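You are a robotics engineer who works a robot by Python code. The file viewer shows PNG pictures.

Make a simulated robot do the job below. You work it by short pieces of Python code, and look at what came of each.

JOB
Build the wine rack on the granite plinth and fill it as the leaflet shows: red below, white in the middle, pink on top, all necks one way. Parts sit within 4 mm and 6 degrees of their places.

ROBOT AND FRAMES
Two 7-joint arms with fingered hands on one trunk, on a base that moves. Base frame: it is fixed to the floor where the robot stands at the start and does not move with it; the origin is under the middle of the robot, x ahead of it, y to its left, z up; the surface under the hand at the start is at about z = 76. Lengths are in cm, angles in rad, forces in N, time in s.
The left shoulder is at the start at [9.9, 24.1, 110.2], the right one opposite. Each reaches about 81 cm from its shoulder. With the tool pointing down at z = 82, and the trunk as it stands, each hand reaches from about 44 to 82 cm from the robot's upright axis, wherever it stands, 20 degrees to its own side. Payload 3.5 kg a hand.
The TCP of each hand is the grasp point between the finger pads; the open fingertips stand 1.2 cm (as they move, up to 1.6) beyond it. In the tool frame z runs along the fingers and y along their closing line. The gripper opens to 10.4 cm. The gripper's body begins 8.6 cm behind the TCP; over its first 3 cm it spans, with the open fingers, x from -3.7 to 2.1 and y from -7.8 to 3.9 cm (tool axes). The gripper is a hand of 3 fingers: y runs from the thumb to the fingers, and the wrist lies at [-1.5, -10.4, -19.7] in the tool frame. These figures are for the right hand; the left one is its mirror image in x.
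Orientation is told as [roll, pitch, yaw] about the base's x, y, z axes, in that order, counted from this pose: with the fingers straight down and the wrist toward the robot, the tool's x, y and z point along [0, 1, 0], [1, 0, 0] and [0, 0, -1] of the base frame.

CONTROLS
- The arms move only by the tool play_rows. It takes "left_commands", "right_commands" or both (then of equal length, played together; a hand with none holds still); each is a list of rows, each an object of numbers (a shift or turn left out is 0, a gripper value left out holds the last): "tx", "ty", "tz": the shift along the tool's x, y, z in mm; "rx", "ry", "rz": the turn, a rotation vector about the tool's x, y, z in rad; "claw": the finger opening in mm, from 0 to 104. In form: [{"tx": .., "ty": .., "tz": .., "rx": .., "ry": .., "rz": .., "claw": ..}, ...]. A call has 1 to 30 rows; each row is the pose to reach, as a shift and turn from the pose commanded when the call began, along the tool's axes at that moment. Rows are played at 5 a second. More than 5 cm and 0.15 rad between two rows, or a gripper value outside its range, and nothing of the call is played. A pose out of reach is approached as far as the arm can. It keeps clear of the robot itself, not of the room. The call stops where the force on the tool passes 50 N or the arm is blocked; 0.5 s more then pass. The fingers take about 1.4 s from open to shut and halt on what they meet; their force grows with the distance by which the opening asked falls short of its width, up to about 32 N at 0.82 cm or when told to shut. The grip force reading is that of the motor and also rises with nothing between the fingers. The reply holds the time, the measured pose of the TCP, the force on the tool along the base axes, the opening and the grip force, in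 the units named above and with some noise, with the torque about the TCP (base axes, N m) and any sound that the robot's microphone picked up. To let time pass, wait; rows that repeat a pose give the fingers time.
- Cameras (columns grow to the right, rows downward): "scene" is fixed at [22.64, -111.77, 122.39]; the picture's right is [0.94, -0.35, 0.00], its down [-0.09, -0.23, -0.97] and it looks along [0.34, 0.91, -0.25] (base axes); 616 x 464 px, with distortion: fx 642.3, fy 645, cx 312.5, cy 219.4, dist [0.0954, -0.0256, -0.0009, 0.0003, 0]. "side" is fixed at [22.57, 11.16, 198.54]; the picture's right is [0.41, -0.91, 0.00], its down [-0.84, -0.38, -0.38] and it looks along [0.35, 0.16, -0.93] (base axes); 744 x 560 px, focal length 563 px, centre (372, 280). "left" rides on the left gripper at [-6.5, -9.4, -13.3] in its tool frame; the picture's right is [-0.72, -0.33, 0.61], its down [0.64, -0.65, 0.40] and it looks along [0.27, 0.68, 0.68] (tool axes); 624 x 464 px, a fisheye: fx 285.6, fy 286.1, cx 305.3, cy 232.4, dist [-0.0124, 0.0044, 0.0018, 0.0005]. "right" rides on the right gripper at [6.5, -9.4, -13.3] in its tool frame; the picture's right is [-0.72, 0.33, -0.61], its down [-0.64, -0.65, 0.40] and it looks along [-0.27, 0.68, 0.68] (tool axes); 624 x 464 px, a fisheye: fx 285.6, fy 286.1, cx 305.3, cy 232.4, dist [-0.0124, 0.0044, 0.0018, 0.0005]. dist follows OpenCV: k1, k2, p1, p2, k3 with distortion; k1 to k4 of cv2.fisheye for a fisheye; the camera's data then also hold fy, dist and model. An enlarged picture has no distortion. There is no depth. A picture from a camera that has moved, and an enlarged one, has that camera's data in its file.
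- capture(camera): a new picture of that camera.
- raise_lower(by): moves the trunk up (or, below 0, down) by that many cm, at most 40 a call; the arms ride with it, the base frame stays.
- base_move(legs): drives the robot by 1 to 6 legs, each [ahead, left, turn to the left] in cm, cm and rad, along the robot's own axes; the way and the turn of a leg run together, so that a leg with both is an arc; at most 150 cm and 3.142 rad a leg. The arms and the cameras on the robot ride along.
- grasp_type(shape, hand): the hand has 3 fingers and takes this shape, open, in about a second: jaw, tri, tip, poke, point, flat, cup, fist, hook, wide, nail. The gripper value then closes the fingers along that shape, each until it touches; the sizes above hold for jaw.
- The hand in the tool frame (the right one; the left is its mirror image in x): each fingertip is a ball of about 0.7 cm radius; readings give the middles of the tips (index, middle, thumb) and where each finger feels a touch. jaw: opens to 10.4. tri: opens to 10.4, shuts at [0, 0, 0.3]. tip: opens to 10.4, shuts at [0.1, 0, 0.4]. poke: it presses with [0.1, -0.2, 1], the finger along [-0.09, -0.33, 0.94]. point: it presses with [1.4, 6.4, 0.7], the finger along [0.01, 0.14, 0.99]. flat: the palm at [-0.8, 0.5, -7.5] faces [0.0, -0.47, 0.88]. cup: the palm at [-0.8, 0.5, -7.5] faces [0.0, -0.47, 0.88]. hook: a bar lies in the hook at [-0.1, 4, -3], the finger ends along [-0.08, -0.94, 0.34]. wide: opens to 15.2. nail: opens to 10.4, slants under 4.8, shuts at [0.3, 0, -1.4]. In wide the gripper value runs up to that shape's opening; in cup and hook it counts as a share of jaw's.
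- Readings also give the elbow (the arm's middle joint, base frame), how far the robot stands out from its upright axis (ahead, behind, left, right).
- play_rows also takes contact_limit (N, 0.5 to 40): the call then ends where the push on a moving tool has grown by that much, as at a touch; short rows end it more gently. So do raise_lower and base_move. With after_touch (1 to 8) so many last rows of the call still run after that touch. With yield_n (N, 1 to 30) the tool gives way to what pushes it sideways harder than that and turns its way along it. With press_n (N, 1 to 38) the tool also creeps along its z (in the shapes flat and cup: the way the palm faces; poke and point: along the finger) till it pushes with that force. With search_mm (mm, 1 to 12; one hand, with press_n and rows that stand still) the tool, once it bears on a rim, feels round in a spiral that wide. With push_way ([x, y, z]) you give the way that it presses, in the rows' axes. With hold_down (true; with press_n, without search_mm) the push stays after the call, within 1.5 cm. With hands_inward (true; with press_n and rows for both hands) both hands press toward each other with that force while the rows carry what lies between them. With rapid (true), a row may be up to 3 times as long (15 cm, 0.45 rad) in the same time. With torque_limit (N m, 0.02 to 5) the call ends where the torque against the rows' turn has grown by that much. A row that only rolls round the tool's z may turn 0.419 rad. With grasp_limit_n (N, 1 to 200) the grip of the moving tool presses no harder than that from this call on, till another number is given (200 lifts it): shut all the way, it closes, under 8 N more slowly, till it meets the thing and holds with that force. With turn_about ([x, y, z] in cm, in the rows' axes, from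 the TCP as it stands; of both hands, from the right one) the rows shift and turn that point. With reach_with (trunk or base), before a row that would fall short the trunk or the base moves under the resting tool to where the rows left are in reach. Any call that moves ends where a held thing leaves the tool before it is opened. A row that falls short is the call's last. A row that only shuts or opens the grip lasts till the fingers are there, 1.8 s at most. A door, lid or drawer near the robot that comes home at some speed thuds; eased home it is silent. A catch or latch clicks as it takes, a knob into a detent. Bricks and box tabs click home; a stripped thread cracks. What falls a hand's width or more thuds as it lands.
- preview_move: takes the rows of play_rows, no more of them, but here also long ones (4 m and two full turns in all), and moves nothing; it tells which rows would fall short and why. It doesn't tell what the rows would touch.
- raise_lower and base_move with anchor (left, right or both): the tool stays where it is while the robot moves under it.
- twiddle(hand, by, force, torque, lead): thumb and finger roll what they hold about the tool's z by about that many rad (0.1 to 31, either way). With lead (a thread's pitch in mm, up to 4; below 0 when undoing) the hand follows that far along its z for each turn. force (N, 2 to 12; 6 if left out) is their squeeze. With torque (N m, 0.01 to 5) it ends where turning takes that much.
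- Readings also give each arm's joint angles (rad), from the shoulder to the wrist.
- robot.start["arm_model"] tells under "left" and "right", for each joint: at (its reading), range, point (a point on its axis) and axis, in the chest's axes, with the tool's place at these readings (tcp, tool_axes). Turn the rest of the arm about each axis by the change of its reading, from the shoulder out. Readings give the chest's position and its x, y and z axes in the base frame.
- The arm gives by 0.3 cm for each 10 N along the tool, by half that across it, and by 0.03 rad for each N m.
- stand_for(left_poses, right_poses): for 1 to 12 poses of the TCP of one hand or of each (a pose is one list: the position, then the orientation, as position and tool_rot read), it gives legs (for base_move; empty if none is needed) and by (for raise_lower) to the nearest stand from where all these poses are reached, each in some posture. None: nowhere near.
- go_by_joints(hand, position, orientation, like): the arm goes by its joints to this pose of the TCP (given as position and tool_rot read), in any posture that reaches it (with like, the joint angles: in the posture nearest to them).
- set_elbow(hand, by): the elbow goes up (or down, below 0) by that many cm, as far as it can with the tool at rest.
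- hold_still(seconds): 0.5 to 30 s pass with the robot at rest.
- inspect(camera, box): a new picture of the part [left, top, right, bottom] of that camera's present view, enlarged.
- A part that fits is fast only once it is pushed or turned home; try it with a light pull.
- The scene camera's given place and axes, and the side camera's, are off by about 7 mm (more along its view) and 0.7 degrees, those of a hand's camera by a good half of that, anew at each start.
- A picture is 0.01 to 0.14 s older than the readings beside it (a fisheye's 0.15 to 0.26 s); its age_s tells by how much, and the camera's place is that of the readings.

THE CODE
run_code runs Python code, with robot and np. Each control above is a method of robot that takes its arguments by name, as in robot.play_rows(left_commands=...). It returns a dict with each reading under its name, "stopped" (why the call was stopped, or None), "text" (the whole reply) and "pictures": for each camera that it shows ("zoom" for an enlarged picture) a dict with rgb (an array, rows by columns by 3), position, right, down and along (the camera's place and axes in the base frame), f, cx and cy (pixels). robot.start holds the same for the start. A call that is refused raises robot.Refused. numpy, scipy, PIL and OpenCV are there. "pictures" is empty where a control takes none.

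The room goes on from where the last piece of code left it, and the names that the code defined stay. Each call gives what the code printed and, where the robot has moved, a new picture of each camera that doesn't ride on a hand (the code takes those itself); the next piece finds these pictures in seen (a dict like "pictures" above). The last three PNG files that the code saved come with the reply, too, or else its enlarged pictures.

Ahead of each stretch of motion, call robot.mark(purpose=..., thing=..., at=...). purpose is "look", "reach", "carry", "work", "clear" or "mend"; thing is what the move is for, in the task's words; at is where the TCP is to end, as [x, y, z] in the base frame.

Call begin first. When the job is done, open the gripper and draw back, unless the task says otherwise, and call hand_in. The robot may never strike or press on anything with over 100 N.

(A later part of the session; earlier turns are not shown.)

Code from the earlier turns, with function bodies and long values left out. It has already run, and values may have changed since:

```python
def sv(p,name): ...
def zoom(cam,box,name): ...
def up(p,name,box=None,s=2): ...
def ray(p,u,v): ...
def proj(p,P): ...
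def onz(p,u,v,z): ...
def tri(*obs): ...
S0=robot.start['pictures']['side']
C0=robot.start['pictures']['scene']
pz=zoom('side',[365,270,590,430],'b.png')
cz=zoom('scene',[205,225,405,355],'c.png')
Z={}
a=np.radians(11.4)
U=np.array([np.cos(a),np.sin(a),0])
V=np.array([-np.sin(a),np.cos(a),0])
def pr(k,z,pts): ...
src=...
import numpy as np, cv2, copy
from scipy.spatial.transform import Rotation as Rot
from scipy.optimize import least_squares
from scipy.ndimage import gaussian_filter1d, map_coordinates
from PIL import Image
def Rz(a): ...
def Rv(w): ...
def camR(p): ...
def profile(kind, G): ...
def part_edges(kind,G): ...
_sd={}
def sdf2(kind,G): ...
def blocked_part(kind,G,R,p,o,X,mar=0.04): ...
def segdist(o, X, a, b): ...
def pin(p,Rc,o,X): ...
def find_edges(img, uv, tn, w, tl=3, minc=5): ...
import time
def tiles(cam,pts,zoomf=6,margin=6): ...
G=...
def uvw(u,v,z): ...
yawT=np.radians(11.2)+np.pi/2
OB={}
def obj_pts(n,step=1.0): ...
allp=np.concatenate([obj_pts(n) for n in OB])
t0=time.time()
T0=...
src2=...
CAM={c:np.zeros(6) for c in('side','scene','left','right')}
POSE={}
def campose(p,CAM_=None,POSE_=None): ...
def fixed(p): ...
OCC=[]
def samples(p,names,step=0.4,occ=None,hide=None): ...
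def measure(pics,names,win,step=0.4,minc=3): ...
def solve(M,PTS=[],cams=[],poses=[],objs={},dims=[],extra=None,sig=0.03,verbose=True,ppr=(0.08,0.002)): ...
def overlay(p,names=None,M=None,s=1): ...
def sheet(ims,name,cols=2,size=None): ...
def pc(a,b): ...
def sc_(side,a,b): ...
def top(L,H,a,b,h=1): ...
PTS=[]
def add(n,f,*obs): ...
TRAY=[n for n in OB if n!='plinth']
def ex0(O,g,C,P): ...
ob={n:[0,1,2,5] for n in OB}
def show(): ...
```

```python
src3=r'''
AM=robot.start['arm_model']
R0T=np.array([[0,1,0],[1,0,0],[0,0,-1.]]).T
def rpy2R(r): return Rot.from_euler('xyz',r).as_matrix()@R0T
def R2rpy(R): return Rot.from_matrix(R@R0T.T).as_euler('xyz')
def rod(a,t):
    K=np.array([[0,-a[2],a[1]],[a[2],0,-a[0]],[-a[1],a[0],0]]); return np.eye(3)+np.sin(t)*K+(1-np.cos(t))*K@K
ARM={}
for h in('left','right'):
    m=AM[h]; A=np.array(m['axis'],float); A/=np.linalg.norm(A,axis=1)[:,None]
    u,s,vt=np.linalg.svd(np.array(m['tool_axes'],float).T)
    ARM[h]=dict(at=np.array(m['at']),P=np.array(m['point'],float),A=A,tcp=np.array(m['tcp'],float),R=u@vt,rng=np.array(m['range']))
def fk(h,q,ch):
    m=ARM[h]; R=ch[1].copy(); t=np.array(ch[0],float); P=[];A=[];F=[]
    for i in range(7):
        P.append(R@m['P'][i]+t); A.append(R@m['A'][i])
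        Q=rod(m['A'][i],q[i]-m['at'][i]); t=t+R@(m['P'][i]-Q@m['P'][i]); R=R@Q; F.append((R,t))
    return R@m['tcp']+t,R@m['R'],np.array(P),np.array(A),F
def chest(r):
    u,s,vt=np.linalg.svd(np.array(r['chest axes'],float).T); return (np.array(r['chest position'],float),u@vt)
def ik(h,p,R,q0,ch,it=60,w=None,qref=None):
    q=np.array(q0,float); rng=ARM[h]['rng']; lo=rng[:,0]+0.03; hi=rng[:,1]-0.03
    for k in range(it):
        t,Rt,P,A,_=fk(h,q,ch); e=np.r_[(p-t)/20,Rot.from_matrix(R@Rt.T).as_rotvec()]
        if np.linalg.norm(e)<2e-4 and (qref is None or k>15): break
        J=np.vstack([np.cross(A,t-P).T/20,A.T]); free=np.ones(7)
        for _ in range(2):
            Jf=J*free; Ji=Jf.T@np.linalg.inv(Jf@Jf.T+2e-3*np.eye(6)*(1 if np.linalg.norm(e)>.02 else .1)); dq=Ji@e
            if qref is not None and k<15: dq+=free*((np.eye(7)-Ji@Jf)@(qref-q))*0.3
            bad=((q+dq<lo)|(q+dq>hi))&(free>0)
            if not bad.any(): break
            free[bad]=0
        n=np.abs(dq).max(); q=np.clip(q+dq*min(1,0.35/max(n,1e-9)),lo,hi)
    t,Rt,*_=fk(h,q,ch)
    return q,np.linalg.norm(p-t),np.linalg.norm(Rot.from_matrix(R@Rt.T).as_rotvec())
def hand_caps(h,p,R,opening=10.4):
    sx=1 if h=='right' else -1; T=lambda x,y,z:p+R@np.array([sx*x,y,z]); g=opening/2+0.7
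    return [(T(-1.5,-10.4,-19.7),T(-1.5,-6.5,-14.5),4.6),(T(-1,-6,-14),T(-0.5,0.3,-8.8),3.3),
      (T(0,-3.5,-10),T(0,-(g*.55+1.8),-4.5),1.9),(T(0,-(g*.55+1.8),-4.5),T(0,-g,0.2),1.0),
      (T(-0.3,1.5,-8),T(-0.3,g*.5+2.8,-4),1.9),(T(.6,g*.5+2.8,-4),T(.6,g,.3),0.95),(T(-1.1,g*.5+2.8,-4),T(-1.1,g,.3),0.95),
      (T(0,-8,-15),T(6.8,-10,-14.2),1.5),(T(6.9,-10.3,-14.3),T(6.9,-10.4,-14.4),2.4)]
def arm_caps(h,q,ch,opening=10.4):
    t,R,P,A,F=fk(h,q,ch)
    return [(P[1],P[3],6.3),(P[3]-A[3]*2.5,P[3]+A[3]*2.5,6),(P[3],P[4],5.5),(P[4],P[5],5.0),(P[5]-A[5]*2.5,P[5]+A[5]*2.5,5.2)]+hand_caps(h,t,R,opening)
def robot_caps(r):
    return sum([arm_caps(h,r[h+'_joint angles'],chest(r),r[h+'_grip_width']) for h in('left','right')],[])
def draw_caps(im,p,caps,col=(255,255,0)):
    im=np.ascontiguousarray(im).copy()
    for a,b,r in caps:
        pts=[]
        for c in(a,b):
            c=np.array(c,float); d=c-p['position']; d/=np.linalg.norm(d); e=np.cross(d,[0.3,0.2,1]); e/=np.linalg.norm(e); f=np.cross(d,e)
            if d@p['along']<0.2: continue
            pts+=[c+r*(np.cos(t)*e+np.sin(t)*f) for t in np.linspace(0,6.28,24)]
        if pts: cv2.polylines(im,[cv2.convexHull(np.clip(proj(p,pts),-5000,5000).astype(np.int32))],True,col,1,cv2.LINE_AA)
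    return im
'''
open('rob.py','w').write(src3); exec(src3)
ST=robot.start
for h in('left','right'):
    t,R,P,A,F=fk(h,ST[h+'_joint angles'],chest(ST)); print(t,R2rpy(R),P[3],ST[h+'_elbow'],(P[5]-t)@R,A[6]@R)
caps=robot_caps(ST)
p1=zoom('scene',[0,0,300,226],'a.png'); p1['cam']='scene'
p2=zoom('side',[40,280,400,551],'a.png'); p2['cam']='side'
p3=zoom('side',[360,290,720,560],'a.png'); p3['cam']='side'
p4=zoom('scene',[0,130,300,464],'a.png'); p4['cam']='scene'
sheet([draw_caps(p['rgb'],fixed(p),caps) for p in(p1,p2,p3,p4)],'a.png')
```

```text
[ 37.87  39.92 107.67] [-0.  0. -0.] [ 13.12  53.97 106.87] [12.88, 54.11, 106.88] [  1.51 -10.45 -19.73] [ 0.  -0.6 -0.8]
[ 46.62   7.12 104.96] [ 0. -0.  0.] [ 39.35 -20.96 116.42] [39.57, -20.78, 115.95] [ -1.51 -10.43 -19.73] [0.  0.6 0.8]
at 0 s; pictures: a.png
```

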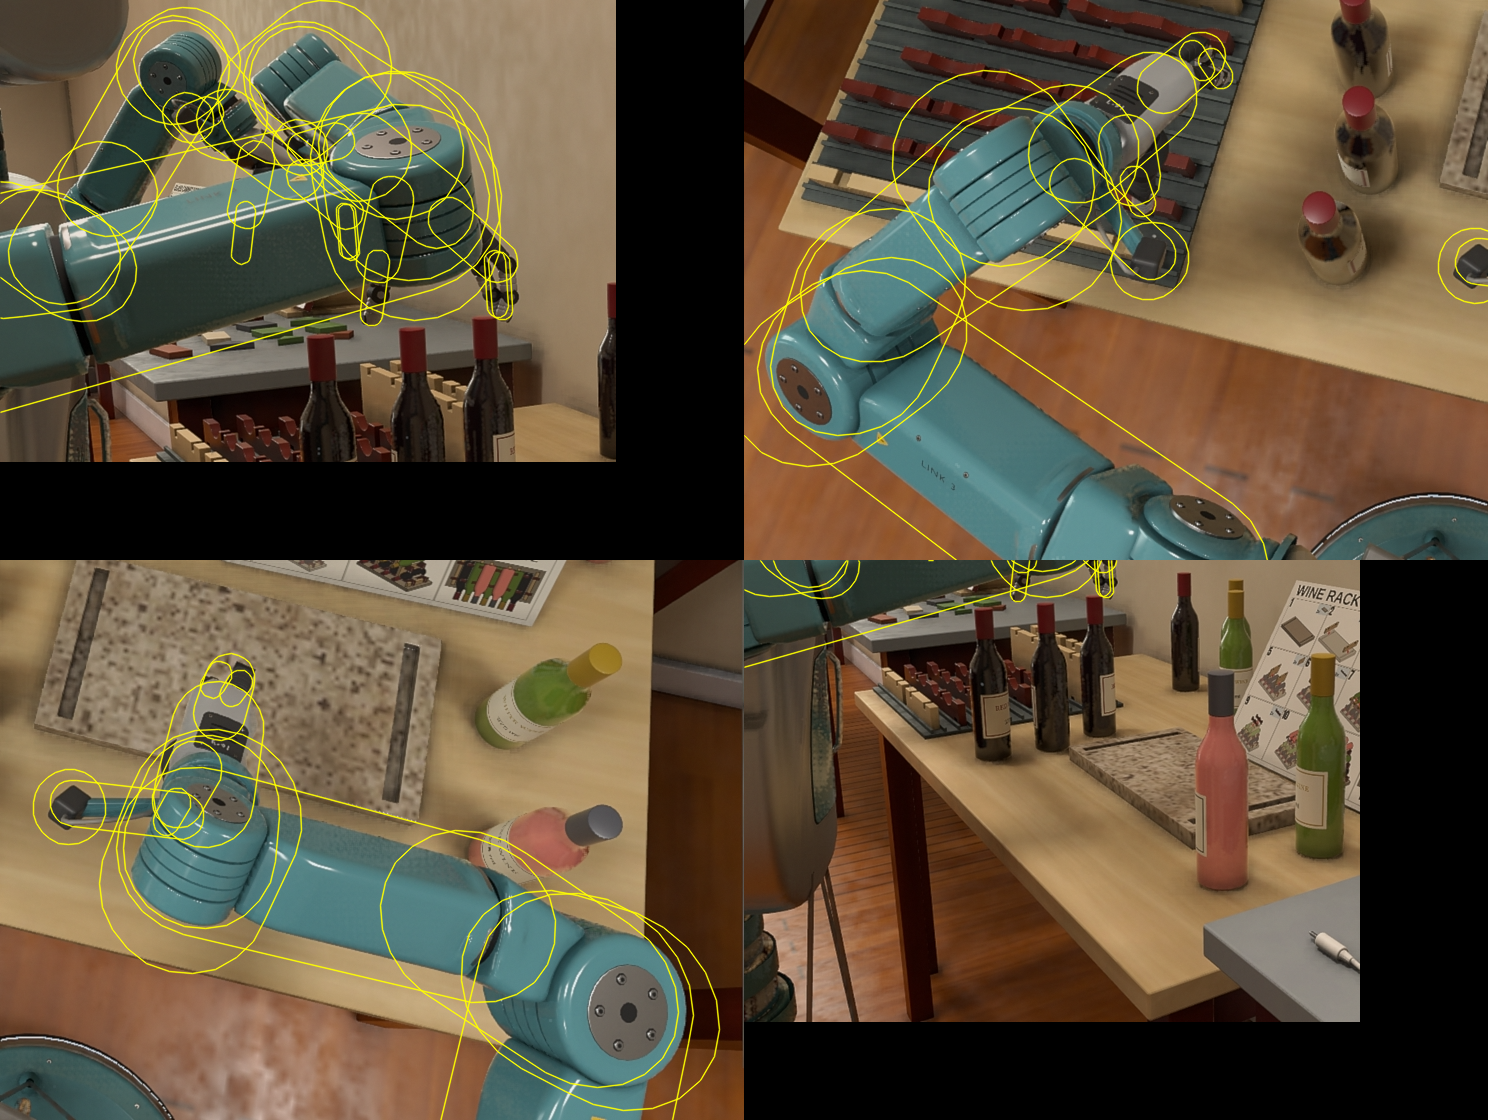

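```python
src3=src3.replace("(P[3],P[4],5.5),(P[4],P[5],5.0),(P[5]-A[5]*2.5,P[5]+A[5]*2.5,5.2)","(P[3],P[4],5.2),(P[4],P[5],4.4),(P[5]-A[5]*2,P[5]+A[5]*2,4.5)").replace("T(-1.5,-6.5,-14.5),4.6)","T(-1.5,-6.5,-14.5),4.0)").replace("(P[1],P[3],6.3)","(P[1],P[3],5.8)").replace("P[3]+A[3]*2.5,6)","P[3]+A[3]*2.5,5.3)")
open('rob.py','w').write(src3); exec(src3)
S0=dict(S0); C0=dict(C0); S0['cam']='side'; C0['cam']='scene'
BOT={}
for n,a,b in [('r1',(318,380),(158,165)),('r2',(337,327),(203,162)),('r3',(335,274),(238,157)),('r4',(282,134),(302,140)),('g1',(355,139),(339,146)),('g2',(408,184),(340,152)),('g3',(653,336),(402,199)),('p1',(653,415),(329,211)),('p2',(702,233),(547,191))]:
    X,e=tri((fixed(S0),a[0]+.5,a[1]+.5),(fixed(C0),b[0]+.5,b[1]+.5)); print(n,X,e); BOT[n]=dict(p=np.r_[X[:2],76.0],a=np.array([0,0,1.]))
def bot_caps(b): return [(b['p']+b['a']*2.2,b['p']+b['a']*14.5,3.0),(b['p']+b['a']*15,b['p']+b['a']*23,1.6)]
OCC[:]=sum([bot_caps(b) for b in BOT.values()],[])
for p in T0: p['occ']=[(a,b,r) for a,b,r in robot_caps(ST) if np.linalg.norm(a-p['position'])>r+1.5 and np.linalg.norm(b-p['position'])>r+1.5]
G['pitch']=8.45; G['L3']=28.7; G['rs']=4.8
OB['mid2']['p']=OB['mid1']['p']+4.72*np.array([np.cos(.1955),np.sin(.1955),0])
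for n in TRAY: OB[n]['zmin']=77.2
def ex1(O,g,C,P):
    zs=np.array([O[n]['p'][2] for n in TRAY]); ys=np.array([np.arctan2(O[n]['R'][1,0],O[n]['R'][0,0]) for n in TRAY])
    return np.r_[(zs-zs.mean())/0.005,(ys-ys.mean())/0.003,(zs.mean()-76.4)/0.4]
alld=['t','nw','pitch','Lp','Hs','ds','Hp','dpb','dpt','rs','L4','L3','L2','Hr','drb','drt','ss','cw','cd','PL','PW','sw','sl']
t0=time.time()
for win in(0.35,0.2,0.12):
    M=measure(T0,list(OB),win,step=0.6)
    sd=solve(M,PTS if win>0.15 else [q for q in PTS if q[1]=='plinth' or q[2](G)[2]<0.5],cams=list(CAM),poses=['left0','right0'],objs=ob,dims=alld,extra=ex1); print(time.time()-t0)
show()
b1=zoom('scene',[250,190,490,371],'a.png'); b2=zoom('scene',[440,175,616,335],'b.png'); b3=zoom('side',[575,195,744,460],'c.png')
```

```text
r1 [38.64 28.62 99.58] [0.01, 0.01]
r2 [48.68 29.8  99.49] [0.12, 0.12]
r3 [57.92 34.69 99.44] [0.18, 0.18]
r4 [82.24 58.73 99.5 ] [0.14, 0.14]
g1 [87.54 44.25 99.28] [0.14, 0.14]
g2 [81.7  29.7  99.88] [0.06, 0.06]
g3 [ 70.54 -22.9   99.78] [0.02, 0.02]
p1 [ 56.66 -26.21  99.78] [0.02, 0.02]
p2 [ 95.18 -26.74  99.74] [0.08, 0.08]
   {'side0': (1073, 0.019), 'scene0': (777, 0.017), 'left0': (1547, 0.02), 'right0': (333, 0.018)}
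9.10396122932434
   {'side0': (1082, 0.017), 'scene0': (780, 0.016), 'left0': (1556, 0.017), 'right0': (329, 0.017)}
18.97300434112549
   {'side0': (1113, 0.016), 'scene0': (792, 0.016), 'left0': (1579, 0.017), 'right0': (337, 0.018)}
25.471835613250732
{'t': 1.374, 'nw': 1.555, 'pitch': 8.493, 'Lp': 16.972, 'Hs': 4.154, 'ds': 1.015, 'Hp': 9.728, 'dpb': 1.2, 'dpt': 1.271, 'rs': 4.798, 'L4': 37.865, 'L3': 28.398, 'L2': 17.889, 'Hr': 4.129, 'drb': 1.223, 'drt': 1.165, 'ss': 17.004, 'cw': 5.144, 'cd': 1.495, 'PL': 39.939, 'PW': 19.905, 'sw': 1.668, 'sl': 17.11}
side [ 0.02 -0.19  1.5 ] [-0.05  0.   -0.06]
scene [ 0.12  1.07 -0.31] [ 0.37 -0.25  0.7 ]
left [-0.33  0.01 -0.52] [ 0.22 -0.15  0.04]
right [ 0.09  0.07 -0.26] [-0.12 -0.27 -0.02]
sillB [25.41 72.77 76.57] [  0.     0.   101.18]
sillA [29.28 53.17 76.57] [  0.     0.   101.25]
long1 [31.95 63.89 76.57] [  0.     0.   101.12]
long2 [36.57 64.79 76.57] [  0.     0.   101.13]
mid1 [41.17 65.69 76.57] [  0.     0.   101.12]
mid2 [45.78 66.59 76.57] [  0.     0.   101.09]
shortB [48.46 77.28 76.57] [  0.     0.   101.15]
shortA [52.31 57.68 76.57] [  0.     0.   101.11]
panB1 [53.04 78.19 76.57] [  0.     0.   101.15]
panA1 [56.9  58.58 76.57] [  0.     0.   101.12]
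panB2 [57.66 79.1  76.57] [  0.     0.   101.11]
panA2 [61.51 59.49 76.57] [  0.     0.   101.08]
plinth [62.63  4.11 78.1 ] [ 0.    0.   99.49]
at 0 s; pictures: a.png, b.png, c.png
```

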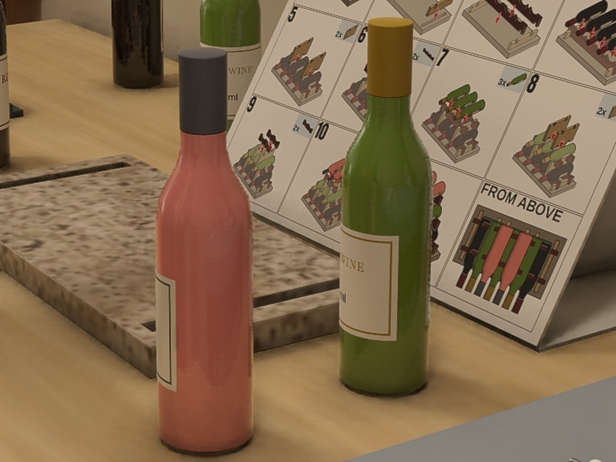

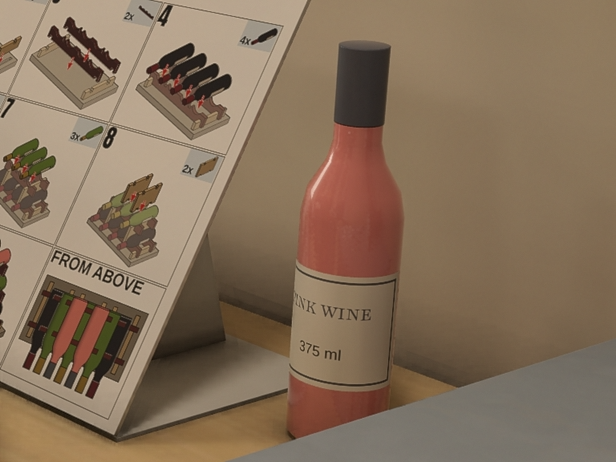

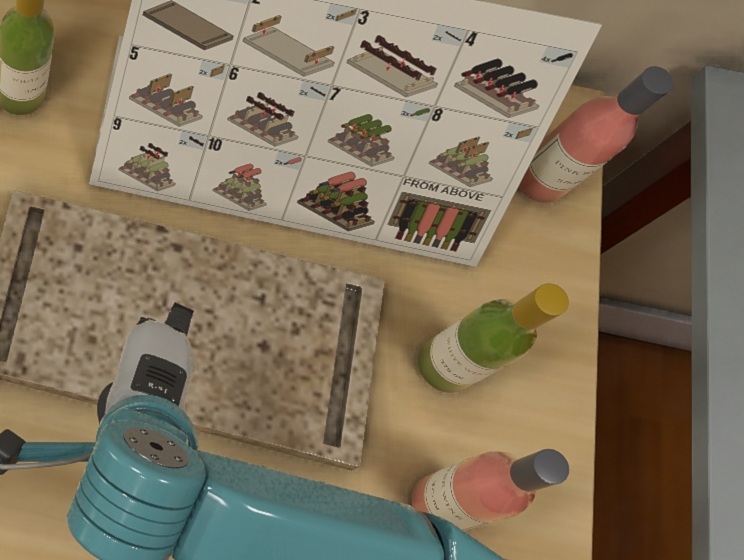

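```python
for p,c in((b1,'scene'),(b2,'scene'),(b3,'side')): p['cam']=c; p['rgb']=np.asarray(p['rgb']).astype(np.uint8)
def ray_axis(p,u,v,P0,a):
    o,d=ray(fixed(p),u,v); n=np.cross(d,a); n/=np.linalg.norm(n); r=(o-P0)@n
    A=np.stack([d,-a,n],1); s=np.linalg.solve(A,P0-o); return r,s[1]
P0=BOT['p1']['p']; az=np.array([0,0,1.])
for uv in [(179,55),(227,55),(180,128),(227,128),(182,140),(226,140),(179,160),(229,160),(167,182),(241,182),(158,203),(251,203),(156,225),(253,225),(157,300),(253,300),(160,435),(253,435)]:
    print(uv,np.round(ray_axis(b1,*uv,P0,az),2))
print('leaflet')
la=zoom('side',[430,155,680,330],'a.png'); la['cam']='side'; lb=zoom('scene',[330,135,540,335],'b.png'); lb['cam']='scene'
LF=[tri((fixed(la),94,49),(fixed(lb),189,22)),tri((fixed(la),734,173),(fixed(lb),524,78)),tri((fixed(la),558,513),(fixed(lb),366,441))]
print(LF, onz(fixed(la),13,398,76.1))
print('stand',onz(fixed(lb),504,395,76.1),onz(fixed(lb),455,363,76.1),onz(fixed(la),55,188,76.1))
print('table',[onz(fixed(S0),*uv,76) for uv in [(169,138),(57,391),(668,535),(678,240),(440,188),(400,468)]],onz(fixed(C0),277,447,76))
print('right table',tri((fixed(C0),317,394),(fixed(S0),724,540)), [onz(fixed(C0),317,394,z) for z in(76,78,80,82)],[onz(fixed(S0),720,228,z) for z in(76,78,80,82)],[onz(fixed(S0),722,500,z) for z in(76,78,80,82)])
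print('left table',tri((fixed(C0),80,190),(fixed(S0),20,340)),tri((fixed(C0),260,168),(fixed(S0),129,108)))
print('trunk front'); 
for uv in [(50,180),(55,250),(52,310),(40,365),(33,100)]:
    o,d=ray(fixed(C0),*uv); print(uv,o+d*(0-o[1])/d[1])
print('wall/floor',onz(fixed(S0),88,211,8),onz(fixed(S0),125,218,8),onz(fixed(S0),680,290,8),onz(fixed(S0),715,298,8))
```

```text
(179, 55) [-1.59 23.67]
(227, 55) [ 1.17 23.65]
(180, 128) [-1.57 19.31]
(227, 128) [ 1.16 19.29]
(182, 140) [-1.46 18.58]
(226, 140) [ 1.1  18.56]
(179, 160) [-1.65 17.37]
(229, 160) [ 1.27 17.35]
(167, 182) [-2.37 16.03]
(241, 182) [ 1.97 16.01]
(158, 203) [-2.91 14.75]
(251, 203) [ 2.55 14.72]
(156, 225) [-3.05 13.39]
(253, 225) [ 2.67 13.36]
(157, 300) [-3.05  8.68]
(253, 300) [2.67 8.65]
(160, 435) [-2.99 -0.1 ]
(253, 435) [ 2.68 -0.11]
leaflet
[(array([ 88.62,  21.22, 102.24]), [0.03, 0.03]), (array([ 96.63, -19.87, 102.31]), [0.05, 0.05]), (array([ 82.06, -22.86,  76.2 ]), [0.05, 0.05])] [73.99 18.29 76.1 ]
stand [ 97.53 -18.87  76.1 ] [ 98.34 -11.19  76.1 ] [92.71 22.05 76.1 ]
table [array([83.35, 96.02, 76.  ]), array([17.31, 82.99, 76.  ]), array([ 43.04, -43.38,  76.  ]), array([108.05, -30.91,  76.  ]), array([98.14, 26.4 , 76.  ]), array([33.02,  9.49, 76.  ])] [ 41.98 -45.31  76.  ]
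right table (array([ 45.4 , -49.31,  84.18]), [0.34, 0.34]) [array([ 50.89, -35.34,  76.  ]), array([ 49.64, -38.73,  78.  ]), array([ 48.39, -42.12,  80.  ]), array([ 47.14, -45.51,  82.  ])] [array([115.43, -39.46,  76.  ]), array([113.91, -38.62,  78.  ]), array([112.39, -37.78,  80.  ]), array([110.87, -36.94,  82.  ])] [array([ 53.83, -51.81,  76.  ]), array([ 53.33, -50.76,  78.  ]), array([ 52.82, -49.72,  80.  ]), array([ 52.32, -48.68,  82.  ])]
left table (array([22.95, 91.74, 83.92]), [0.36, 0.36]) (array([ 82.07, 103.42,  85.03]), [0.36, 0.36])
trunk front
(50, 180) [ 18.28   0.   102.75]
(55, 250) [17.82  0.   91.04]
(52, 310) [16.37  0.   80.69]
(40, 365) [13.64  0.   71.19]
(33, 100) [ 17.26   0.   115.42]
wall/floor [ 75.6  153.74   8.  ] [ 78.83 139.15   8.  ] [135.92 -59.78   8.  ] [137.99 -71.9    8.  ]
at 0 s; pictures: a.png, b.png
```

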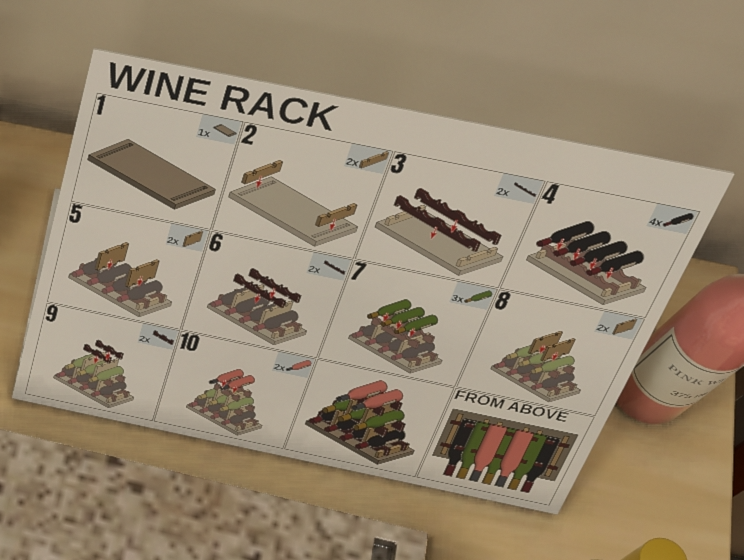

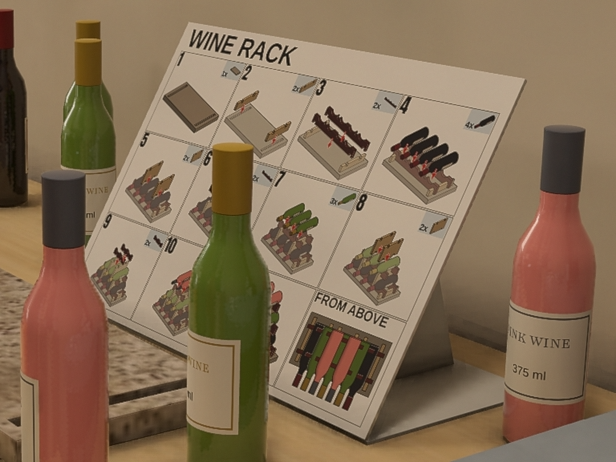

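```python
src4=r'''
from scipy.spatial.transform import Slerp
from scipy.interpolate import CubicSpline
D2R=np.pi/180
def topR(yaw_deg,tilt_deg=0):
    # fingers down, closing line at this yaw; then tilted about the closing line (tool y)
    return Rz(yaw_deg*D2R)@R0T@Rv([0,tilt_deg*D2R,0])
def row(p0,R0,p,R,claw=None):
    d=(np.array(p)-p0)@R0*10; w=Rot.from_matrix(R0.T@R).as_rotvec()
    r=dict(tx=round(float(d[0]),3),ty=round(float(d[1]),3),tz=round(float(d[2]),3),rx=round(float(w[0]),5),ry=round(float(w[1]),5),rz=round(float(w[2]),5))
    if claw is not None: r['claw']=round(float(claw),1)
    return r
'''
exec(src4)
CMD={h:[np.array(ST[h+'_position'],float),R0T.copy()] for h in('left','right')}
def prev(h,poses):
    r=robot.preview_move(**{h+'_commands':[row(*CMD[h],p,R) for p,R in poses]}); return r
r=prev('left',[((29.3,53.2,90),topR(11)),((29.3,53.2,79.3),topR(11))]); print(r)
r=prev('left',[((29.3,53.2,106),topR(11)),((50,25,106),topR(70)),((59.8,20.9,100),topR(99.5)),((59.8,20.9,80),topR(99.5))]); print(r)
r=prev('left',[((55,10,106),topR(-40)),((65.4,-12.7,100),topR(-80.5)),((65.4,-12.7,80),topR(-80.5))]); print(r)
r=prev('left',[((57.7,79.1,106),topR(11)),((57.7,79.1,85),topR(11))]); print(r)
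def pl(p,R): return [float(v) for v in p]+[float(v) for v in R2rpy(R)]
print(robot.stand_for(left_poses=[pl((57.7,79.1,85),topR(11)),pl((65.4,-12.7,80),topR(-80.5)),pl((29.3,53.2,79.3),topR(11))]))
```

```text
{'stopped': None, 'text': 'every row is in reach\nleft fingertips at the last pose, as now bent (base frame): [[35.1, 53.7, 78.8], [34.8, 55.4, 78.7], [23.5, 52.1, 78.9]]', 'every row is in reach': '', 'left fingertips at the last pose, as now bent (base frame)': [[35.1, 53.7, 78.8], [34.8, 55.4, 78.7], [23.5, 52.1, 78.9]], 'pictures': {}}
{'stopped': None, 'text': 'left hand would fall short: row 3, 4 (row 3: joint 2, 6 at its end (1 is at the shoulder); short by 9.8 cm and 0.419 rad; another posture of the arm reaches the last pose; with reach_with the robot looks for a place from which the rows are in reach)\nleft fingertips at the last pose, as now bent (base frame): [[59.4, 26.7, 79.5], [57.7, 26.5, 79.4], [60.7, 15.1, 79.6]]', 'left hand would fall short': 'row 3, 4 (row 3: joint 2, 6 at its end (1 is at the shoulder); short by 9.8 cm and 0.419 rad; another posture of the arm reaches the last pose; with reach_with the robot looks for a place from which the rows are in reach)', 'left fingertips at the last pose, as now bent (base frame)': [[59.4, 26.7, 79.5], [57.7, 26.5, 79.4], [60.7, 15.1, 79.6]], 'pictures': {}}
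{'stopped': None, 'text': 'left hand would fall short: row 2, 3 (row 2: joint 2 at its end (1 is at the shoulder); short by 22.0 cm and 0.611 rad; the last pose is in reach with the trunk moved by -20.0 cm; with reach_with the robot looks for a place from which the rows are in reach)\nleft fingertips at the last pose, as now bent (base frame): [[65.7, -18.5, 79.5], [67.4, -18.4, 79.4], [64.4, -6.9, 79.6]]', 'left hand would fall short': 'row 2, 3 (row 2: joint 2 at its end (1 is at the shoulder); short by 22.0 cm and 0.611 rad; the last pose is in reach with the trunk moved by -20.0 cm; with reach_with the robot looks for a place from which the rows are in reach)', 'left fingertips at the last pose, as now bent (base frame)': [[65.7, -18.5, 79.5], [67.4, -18.4, 79.4], [64.4, -6.9, 79.6]], 'pictures': {}}
{'stopped': None, 'text': 'left hand would fall short: row 1, 2 (row 1: the arm is stretched; short by 10.4 cm and 0.035 rad; no clear posture reaches the last pose from here; it does with the base 7.1 cm ahead and 7.1 to the left and the trunk moved by -15.0; with reach_with the robot looks for a place from which the rows are in reach)\nleft fingertips at the last pose, as now bent (base frame): [[63.5, 79.6, 84.5], [63.2, 81.3, 84.4], [51.9, 78.0, 84.6]]', 'left hand would fall short': 'row 1, 2 (row 1: the arm is stretched; short by 10.4 cm and 0.035 rad; no clear posture reaches the last pose from here; it does with the base 7.1 cm ahead and 7.1 to the left and the trunk moved by -15.0; with reach_with the robot looks for a place from which the rows are in reach)', 'left fingertips at the last pose, as now bent (base frame)': [[63.5, 79.6, 84.5], [63.2, 81.3, 84.4], [51.9, 78.0, 84.6]], 'pictures': {}}
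{'stopped': None, 'text': 'legs: [[22.5, 7.5, 0.0]]\nby: 0.0', 'legs': [[22.5, 7.5, 0.0]], 'by': 0.0, 'pictures': {}}
at 0 s; pictures: scene, side
```

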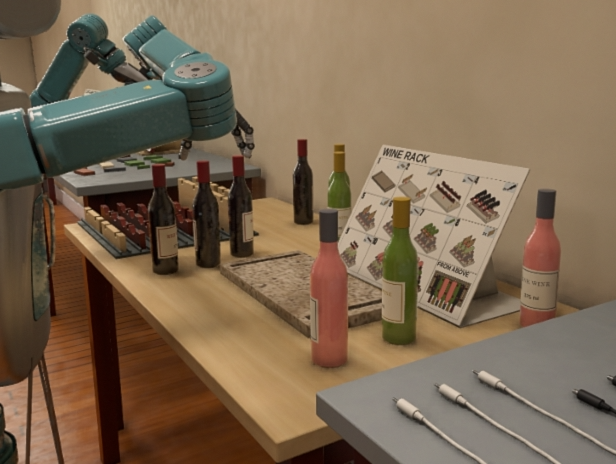

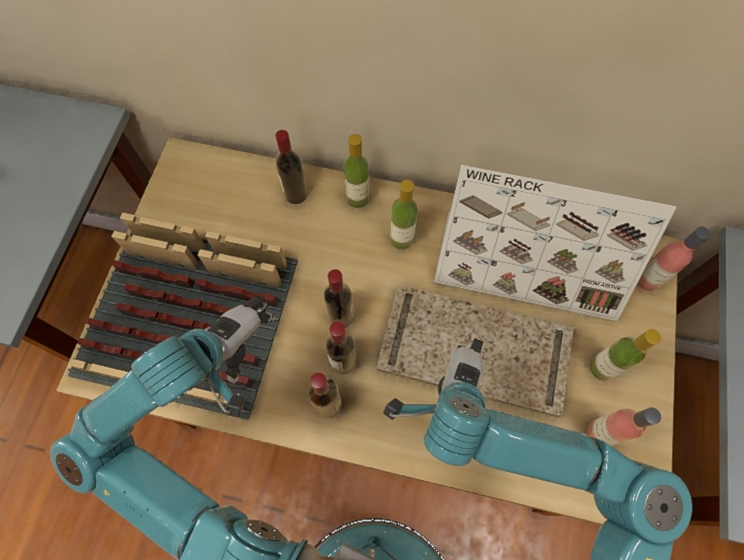

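```python
src5=r'''
def rodv(a,t):
    K=np.array([[0,-a[2],a[1]],[a[2],0,-a[0]],[-a[1],a[0],0]]); t=np.asarray(t)[...,None,None]; return np.eye(3)+np.sin(t)*K+(1-np.cos(t))*(K@K)
def sp1(a,u,v):
    u=u-(u@a)[...,None]*a; v=v-(v@a)[...,None]*a; return np.arctan2(np.cross(u,v)@a,(u*v).sum(-1))
def dav(A,R,sg):
    a1,a2,a3=A; v=R@a3; c=a1@a2; al=(c*(a2@a3)-v@a1)/(c*c-1); be=(c*(v@a1)-a2@a3)/(c*c-1); x=np.cross(a1,a2)
    ga=sg*np.sqrt(np.maximum(0,(1-al**2-be**2-2*al*be*c)/(x@x))); z=al[:,None]*a1+be[:,None]*a2+ga[:,None]*x
    t2=sp1(a2,np.broadcast_to(a3,z.shape),z); t1=sp1(a1,z,v); Q=np.swapaxes(rodv(a1,t1)@rodv(a2,t2),1,2)@R
    t3=sp1(a3,np.broadcast_to(a2,z.shape),Q@a2); return np.stack([t1,t2,t3],1)
SW=np.radians(np.arange(-180,180,5.))
def solutions(h,p,R,ch,sw=SW):
    """swivel 0: elbow straight down, +90: out to its own side. gives q[branch,swivel,7], elbow, wrist"""
    m=ARM[h]; P=m['P'];A=m['A']; S=P[1]; pc=(np.array(p)-ch[0])@ch[1]; Rc=ch[1].T@R
    Rd=Rc@m['R'].T; W=pc+Rd@(P[5]-m['tcp']); d=np.linalg.norm(W-S)
    if 'tab' not in m:
        qs=np.linspace(0.25,m['rng'][3][1]+.2,400); Ws=P[3]+rodv(A[3],qs-m['at'][3])@(P[5]-P[3]); ds=np.linalg.norm(Ws-S,axis=1); k=ds.argmax(); m['tab']=(ds[k:][::-1],qs[k:][::-1])
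    if d>m['tab'][0][-1] or d<m['tab'][0][0]: return None
    q4=np.interp(d,*m['tab']); R4=rod(A[3],q4-m['at'][3]); W0=P[3]+R4@(P[5]-P[3])-S
    n0=W0/np.linalg.norm(W0); e0=P[3]-S; e0=e0-(e0@n0)*n0; e0/=np.linalg.norm(e0); B0=np.stack([n0,e0,np.cross(n0,e0)],1)
    n=(W-S)/d; dn=ch[1].T@np.array([0,0,-1.]); dn=dn-(dn@n)*n; dn/=np.linalg.norm(dn); ou=np.cross(n,dn)*(1 if h=='left' else -1)
    e=np.cos(sw)[:,None]*dn+np.sin(sw)[:,None]*ou; B=np.stack([np.broadcast_to(n,e.shape),e,np.cross(n,e)],2); Ru=B@B0.T
    Rw=np.swapaxes(Ru@R4,1,2)@Rd; out=[]
    for s1 in(1,-1):
        a=dav(A[:3],Ru,s1)
        for s2 in(1,-1):
            q=np.c_[a,np.full(len(sw),q4-m['at'][3]),dav(A[4:],Rw,s2)]+m['at']; mid=m['rng'].mean(1); out.append((q-mid+np.pi)%(2*np.pi)-np.pi+mid)
    out=np.array(out)
    # order: shoulder branch by q2 smaller first, wrist branch by sign of q6
    q=np.empty_like(out)
    o=out.reshape(2,2,len(sw),7); sel=(np.cos(o[0,0,:,1])<np.cos(o[1,0,:,1])).astype(int); i=np.arange(len(sw))
    for b1 in(0,1):
        t=o[sel^b1,:,i]; s6=(t[:,0,5]>t[:,1,5]).astype(int)
        for b2 in(0,1): q[b1*2+b2]=t[i,s6^b2]
    E=(S+Ru@(P[3]-S))@ch[1].T+ch[0]; E4=(S+Ru@(P[3]-S+R4@(P[4]-P[3])))@ch[1].T+ch[0]
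    return dict(q=q,E=E,E4=E4,W=ch[1]@W+ch[0],S=ch[1]@S+ch[0],mar=np.minimum(q-m['rng'][:,0],m['rng'][:,1]-q).min(2),d=d)
def swivel(h,q,ch):
    t,R,P,A,F=fk(h,q,ch); n=P[5]-P[1]; n/=np.linalg.norm(n); dn=np.array([0,0,-1.]); dn=dn-(dn@n)*n; dn/=np.linalg.norm(dn); ou=np.cross(n,dn)*(1 if h=='left' else -1); e=P[3]-P[1]
    return np.degrees(np.arctan2(e@ou,e@dn))
def sd_box(X,c,R,hf):
    q=abs((X-c)@R)-hf; return np.linalg.norm(np.maximum(q,0),axis=-1)+np.minimum(q.max(-1),0)
def sd_bot(X,b):
    s=(X-b['p'])@b['a']; r=np.linalg.norm(X-b['p']-s[...,None]*b['a'],axis=-1)
    def cyl(s0,s1,R):
        a=r-R; c=abs(s-(s0+s1)/2)-(s1-s0)/2; return np.hypot(np.maximum(a,0),np.maximum(c,0))+np.minimum(np.maximum(a,c),0)
    return np.minimum(np.minimum(cyl(0,14.8,2.87),cyl(14,16.5,2.3)),cyl(15,23.8,1.42))
RT=Rz(11.1*D2R)
def tb(u0,u1,v0,v1,z0,z1): return (RT@np.array([(u0+u1)/2,(v0+v1)/2,(z0+z1)/2]),RT,np.array([u1-u0,v1-v0,z1-z0])/2)
ENV=dict(table=tb(33.3,101.4,-52.5,78.2,72,76),tableR=tb(35,102,-160,-57,78,84.3),tableL=tb(39.5,102,85.5,190,78,85),wall=tb(103,110,-200,200,0,250),tray=tb(36,74.8,36,77,76,77.3),stand=tb(80,95.5,-38,4,76,76.5))
def env_d(X,skip=()):
    D={k:sd_box(X,*b) for k,b in ENV.items() if k not in skip}
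    for n,b in BOT.items():
        if n not in skip: D[n]=sd_bot(X,b)
    for n,o in OB.items():
        if n in skip: continue
        if n=='plinth': D[n]=sd_box(X,o['p']-[0,0,1],o['R'],np.array([20,10,1.]))
        else:
            L,H={'sill':('Lp','Hs'),'panel':('Lp','Hp'),'long':('L4','Hr'),'mid':('L3','Hr'),'short':('L2','Hr')}[o['kind']]
            D[n]=sd_box(X,o['p']+o['R'][:,2]*G[H]/2,o['R'],np.array([G[L]/2,.7,G[H]/2]))
    return D
def spheres(caps,st=1.2):
    C=[];r=[]
    for a,b,R in caps:
        n=max(2,int(np.linalg.norm(b-a)/(st*max(1,R/2)))+2); C.append(a+np.linspace(0,1,n)[:,None]*(b-a)); r+=[R]*n
    return np.concatenate(C),np.array(r)
def clear(caps,skip=()):
    C,r=spheres(caps); D=env_d(C,skip); k=min(D,key=lambda k:(D[k]-r).min()); return round(float((D[k]-r).min()),1),k
def arm_clear(s,skip=()):
    T=np.linspace(0,1,10)[None,:,None]; n=len(s['E'])
    X=np.concatenate([s['S']+T*(s['E']-s['S'])[:,None],s['E4'][:,None]+T*(s['W']-s['E4'])[:,None]],1); r=np.r_[np.full(10,5.8),np.full(10,4.6)]
    return np.min([(d-r).min(1) for d in env_d(X,skip).values()],0)
def body_clear(s,ch):
    T=np.linspace(0,1,8)[None,:,None]
    X=np.concatenate([s['S']+(0.5+0.5*T)*(s['E']-s['S'])[:,None],s['E4'][:,None]+T*(s['W']-s['E4'])[:,None]],1)
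    return (sd_box(X,ch[0]+ch[1]@np.array([1,0,-15.]),ch[1],np.array([5,9,22.]))-6-5).min(1)
CH0=chest(ST)
def chest_at(x,y,hd,ch=None):
    ch=ch or CHB; Q=Rz(hd*D2R); return (Q@ch[0]+[x,y,0],Q@ch[1])
CHB=(CH0[0]-[0.1,0,0],CH0[1])
def rngs(mask,sw=SW):
    out=[];s=None;d=np.round(np.degrees(sw)).astype(int)
    for i,v in enumerate(list(mask)+[False]):
        if v and s is None: s=i
        if not v and s is not None: out.append((int(d[s]),int(d[i-1]))); s=None
    return out
def report(h,p,R,ch,name='',skip=(),op=3,br=None):
    s=solutions(h,p,R,ch)
    if s is None: print(name,'out of reach'); return
    ac=arm_clear(s,skip); bc=body_clear(s,ch)
    print(name,'d=%.1f'%s['d'],'hand',clear(hand_caps(h,np.array(p,float),R,op),skip+('tray',)),{b:rngs((s['mar'][b]>0.08)&(bc>0)) for b in (br or range(4)) if ((s['mar'][b]>0.08)&(bc>0)).any()},'room',rngs((ac>2.5)&(SW>-.6)))
'''
open('plan.py','w').write(src5); exec(src5)
a,b,c,d=[np.array(v) for v in([88.62,21.22,102.24],[96.63,-19.87,102.31],[82.06,-22.86,76.2],[73.99,18.29,76.1])]
ex=(a-b)/np.linalg.norm(a-b); ey=(a-d)-((a-d)@ex)*ex; ey/=np.linalg.norm(ey)
ENV['leaflet']=((a+b+c+d)/4,np.stack([ex,ey,np.cross(ex,ey)],1),np.array([21,15,.3]))
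for h in('left','right'):
    t,R,*_=fk(h,ST[h+'_joint angles'],CH0); sw=swivel(h,ST[h+'_joint angles'],CH0); s=solutions(h,t,R,CH0,np.radians([sw])); print(h,sw,s['q'][:,0],ST[h+'_joint angles'])
PLc=OB['plinth']['p']; PY=9.5
def rack(f,l,z): return OB['plinth']['p']+Rz(PY*D2R)@np.array([f,l,z])   # ahead, left, up
KEY=[('sillA',OB['sillA']['p']+[0,0,2.8],topR(11),('sillA',)),('sillB',OB['sillB']['p']+[0,0,2.8],topR(11),('sillB',)),('long2',OB['long2']['p']+[0,0,2.8],topR(11),('long2',)),
 ('slotL',rack(0,17,1.6),topR(99.5),('plinth',)),('slotL t',rack(0,17,1.6),topR(99.5,-25),('plinth',)),('slotR',rack(0,-17,1.6),topR(-80.5),('plinth',)),('slotR t',rack(0,-17,1.6),topR(-80.5,25),('plinth',)),('slotR2',rack(0,-17,1.6),topR(99.5,-25),('plinth',)),
 ('railF',rack(-4.8,0,3.4),topR(9.5),('plinth',)),('railB',rack(4.8,0,3.4),topR(9.5),('plinth',))]
print(topR(99.5,-25)[:,2],topR(-80.5,25)[:,2])
for st in[(0,0,0),(8,0,0),(8,0,-20),(10,-12,0),(10,-12,11)]:
    print('stand',st)
    for n,p,R,sk in KEY: report('left',p,R,chest_at(*st),n,sk)
```

```text
left 49.66472379931508 [[ 0.47  1.38  0.62  2.26  1.57 -1.85  0.59]
 [ 0.47  1.38  0.62  2.26 -1.57  1.85 -2.55]
 [ 3.61  1.76 -2.52  2.26  1.57 -1.85  0.59]
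 [ 3.61  1.76 -2.52  2.26 -1.57  1.85 -2.55]] [0.473, 1.379, 0.625, 2.258, 1.573, -1.854, 0.593]
right 85.16610870019558 [[ 1.97 -0.01 -1.25  1.72  1.12 -1.93  1.58]
 [ 1.97 -0.01 -1.25  1.72 -2.02  1.92 -1.56]
 [-1.17  3.15  1.89  1.72  1.12 -1.93  1.58]
 [-1.17  3.15  1.89  1.72 -2.02  1.92 -1.56]] [1.97, -0.012, -1.255, 1.723, -2.018, 1.925, -1.564]
[ 0.42  0.07 -0.91] [ 0.42  0.07 -0.91]
stand (0, 0, 0)
sillA d=32.0 hand (0.1, 'long1') {0: [(-165, -85), (5, 85)], 1: [(-170, -85), (5, 45)], 2: [(-165, -155), (75, 160)], 3: [(-180, -155), (100, 135), (145, 175)]} room [(-30, 175)]
sillB d=49.8 hand (0.1, 'long1') {0: [(-170, 90)], 1: [(-170, -60), (-15, 90)], 2: [(-180, -130), (45, 130), (155, 175)], 3: [(-180, -130), (45, 175)]} room [(-30, 175)]
long2 d=44.8 hand (0.1, 'mid1') {0: [(-180, 95), (175, 175)], 1: [(-180, -60), (-10, 80), (175, 175)], 2: [(-180, -145), (55, 135), (150, 175)], 3: [(-180, -145), (55, 80), (105, 175)]} room [(-30, 175)]
slotL d=53.3 hand (2.5, 'table') {0: [(95, 140)], 1: [(95, 140)]} room [(-30, 5), (110, 175)]
slotL t d=46.8 hand (2.0, 'table') {0: [(-10, 0)], 1: [(-10, 0), (90, 140)]} room [(-30, 15), (110, 175)]
slotR out of reach
slotR t d=55.9 hand (2.2, 'table') {0: [(20, 140)], 1: [(20, 140)]} room [(-30, 175)]
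slotR2 out of reach
railF d=44.0 hand (4.3, 'table') {0: [(0, 145)], 1: [(0, 0), (60, 145)]} room [(-30, 20), (100, 175)]
railB d=51.7 hand (4.3, 'table') {0: [(0, 140)], 1: [(55, 140)]} room [(-30, 15), (105, 175)]
stand (8, 0, 0)
sillA d=30.7 hand (0.1, 'long1') {0: [(-140, -95), (15, 85)], 1: [(-160, -95), (15, 80)], 2: [(-140, -125), (115, 150)], 3: [(-180, -125), (135, 135), (145, 175)]} room [(-5, 175)]
sillB d=49.6 hand (0.1, 'long1') {0: [(-155, -65), (-10, 90)], 1: [(-155, -65), (-10, 90)], 2: [(-180, -125), (35, 125), (155, 175)], 3: [(-180, -125), (35, 175)]} room [(-30, 175)]
long2 d=42.6 hand (0.1, 'mid1') {0: [(-170, -70), (-10, 90)], 1: [(-170, -70), (-10, 90)], 2: [(-180, -125), (45, 135), (150, 175)], 3: [(-180, -125), (45, 175)]} room [(-30, -30), (-10, 175)]
slotL d=45.8 hand (2.5, 'table') {0: [(100, 140)], 1: [(100, 140)]} room [(-30, -5), (105, 175)]
slotL t d=39.7 hand (2.0, 'table') {0: [(105, 135)], 1: [(100, 135)]} room [(-30, -15), (115, 175)]
slotR d=55.2 hand (2.5, 'table') {0: [(15, 130)], 1: [(15, 140)]} room [(-30, 175)]
slotR t d=49.3 hand (2.2, 'table') {0: [(10, 145)], 1: [(20, 65), (115, 145)]} room [(-30, 25), (95, 175)]
slotR2 out of reach
railF d=37.4 hand (4.3, 'table') {0: [(0, 15), (45, 150)], 1: [(0, 5), (60, 150)]} room [(-30, -10), (100, 175)]
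railB d=44.5 hand (4.3, 'table') {0: [(-5, 145)], 1: [(-5, 0), (55, 145)]} room [(-30, 5), (100, 175)]
stand (8, 0, -20)
sillA d=35.8 hand (0.1, 'long1') {0: [(-125, -95), (20, 80)], 1: [(-125, -95), (20, 80)], 2: [(-180, -115), (170, 175)], 3: [(-180, -115), (170, 175)]} room [(5, 175)]
sillB d=55.2 hand (0.1, 'long1') {0: [(-110, -90), (-5, 80)], 1: [(-110, -90), (-5, 80)], 2: [(-125, -85), (-25, 25), (115, 125)], 3: [(-125, -85), (-15, 25), (115, 150)]} room [(-30, 175)]
long2 d=46.4 hand (0.1, 'mid1') {0: [(-135, -75), (-5, 80)], 1: [(-135, -75), (-5, 80)], 2: [(-180, -115), (130, 130), (155, 175)], 3: [(-180, -115), (130, 175)]} room [(-15, 175)]
slotL d=37.4 hand (2.5, 'table') {1: [(100, 125)], 3: [(120, 135)]} room [(-30, -25), (100, 175)]
slotL t d=31.5 hand (2.0, 'table') {0: [(-15, -15), (105, 120)], 1: [(-15, -15), (105, 120)], 2: [(125, 130)], 3: [(125, 130)]} room [(-30, -30), (110, 175)]
slotR d=46.5 hand (2.5, 'table') {0: [(-20, 135)], 1: [(-10, 70), (115, 135)]} room [(-30, 35), (95, 175)]
slotR t d=40.6 hand (2.2, 'table') {0: [(-15, 135)], 1: [(25, 45), (85, 135)]} room [(-30, -15), (15, 20), (95, 175)]
slotR2 d=56.0 hand (-3.5, 'p1') {1: [(105, 130)]} room []
railF d=28.7 hand (4.3, 'table') {0: [(-10, -5), (75, 130)], 1: [(-10, -5), (75, 130)]} room [(-30, -20), (100, 175)]
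railB d=35.8 hand (4.3, 'table') {0: [(-20, 125)], 1: [(-10, -5), (60, 125)], 2: [(120, 120)], 3: [(120, 120)]} room [(-30, -20), (100, 175)]
stand (10, -12, 0)
sillA d=42.1 hand (0.1, 'long1') {0: [(-155, -85), (10, 85)], 1: [(-155, -85), (10, 85)], 2: [(-180, -125), (85, 130), (150, 175)], 3: [(-180, -125), (85, 175)]} room [(-20, 175)]
sillB out of reach
long2 d=53.8 hand (0.1, 'mid1') {0: [(-175, 100)], 1: [(-175, -60), (-15, 100)], 2: [(-180, -135), (50, 125), (160, 175)], 3: [(-180, -135), (50, 175)]} room [(-30, 175)]
slotL d=41.8 hand (2.5, 'table') {0: [(100, 130)], 1: [(100, 130)]} room [(-30, 15), (105, 175)]
slotL t d=35.0 hand (2.0, 'table') {0: [(-15, 0), (125, 125)], 1: [(-15, 0), (95, 125)]} room [(-30, -25), (115, 175)]
slotR d=48.8 hand (2.5, 'table') {0: [(-10, 130)], 1: [(-10, 140)]} room [(-30, 175)]
slotR t d=42.0 hand (2.2, 'table') {0: [(-10, 140)], 1: [(5, 70), (105, 135)]} room [(-30, 40), (95, 175)]
slotR2 d=54.3 hand (-3.5, 'p1') {1: [(100, 100)]} room []
railF d=30.4 hand (4.3, 'table') {0: [(-10, 130)], 1: [(60, 130)]} room [(-30, -15), (100, 175)]
railB d=38.8 hand (4.3, 'table') {0: [(-15, 135)], 1: [(50, 135)]} room [(-30, -5), (5, 20), (100, 175)]
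stand (10, -12, 11)
sillA d=40.9 hand (0.1, 'long1') {0: [(-175, -80), (5, 90)], 1: [(-175, -80), (5, 90)], 2: [(-180, -140), (45, 135), (150, 175)], 3: [(-180, -140), (45, 175)]} room [(-30, 175)]
sillB out of reach
long2 d=53.2 hand (0.1, 'mid1') {0: [(-165, 110)], 1: [(-165, -60), (-10, 110)], 2: [(-180, -145), (110, 125), (160, 175)], 3: [(-180, -145), (110, 175)]} room [(-30, 175)]
slotL d=46.5 hand (2.5, 'table') {0: [(95, 135)], 1: [(95, 135)]} room [(-30, 15), (105, 175)]
slotL t d=39.6 hand (2.0, 'table') {0: [(-15, 5)], 1: [(-15, 5), (90, 135)]} room [(-30, -10), (25, 25), (110, 175)]
slotR d=53.7 hand (2.5, 'table') {0: [(10, 130)], 1: [(10, 140)]} room [(-30, 175)]
slotR t d=46.7 hand (2.2, 'table') {0: [(0, 145)], 1: [(5, 85), (130, 145)]} room [(-30, 45), (90, 175)]
slotR2 out of reach
railF d=35.2 hand (4.3, 'table') {0: [(-5, 145)], 1: [(55, 145)]} room [(-30, 0), (25, 25), (100, 175)]
railB d=43.7 hand (4.3, 'table') {0: [(-5, 140)], 1: [(50, 140)]} room [(-30, 25), (100, 175)]
at 0 s; pictures: none, as the robot has not moved
```

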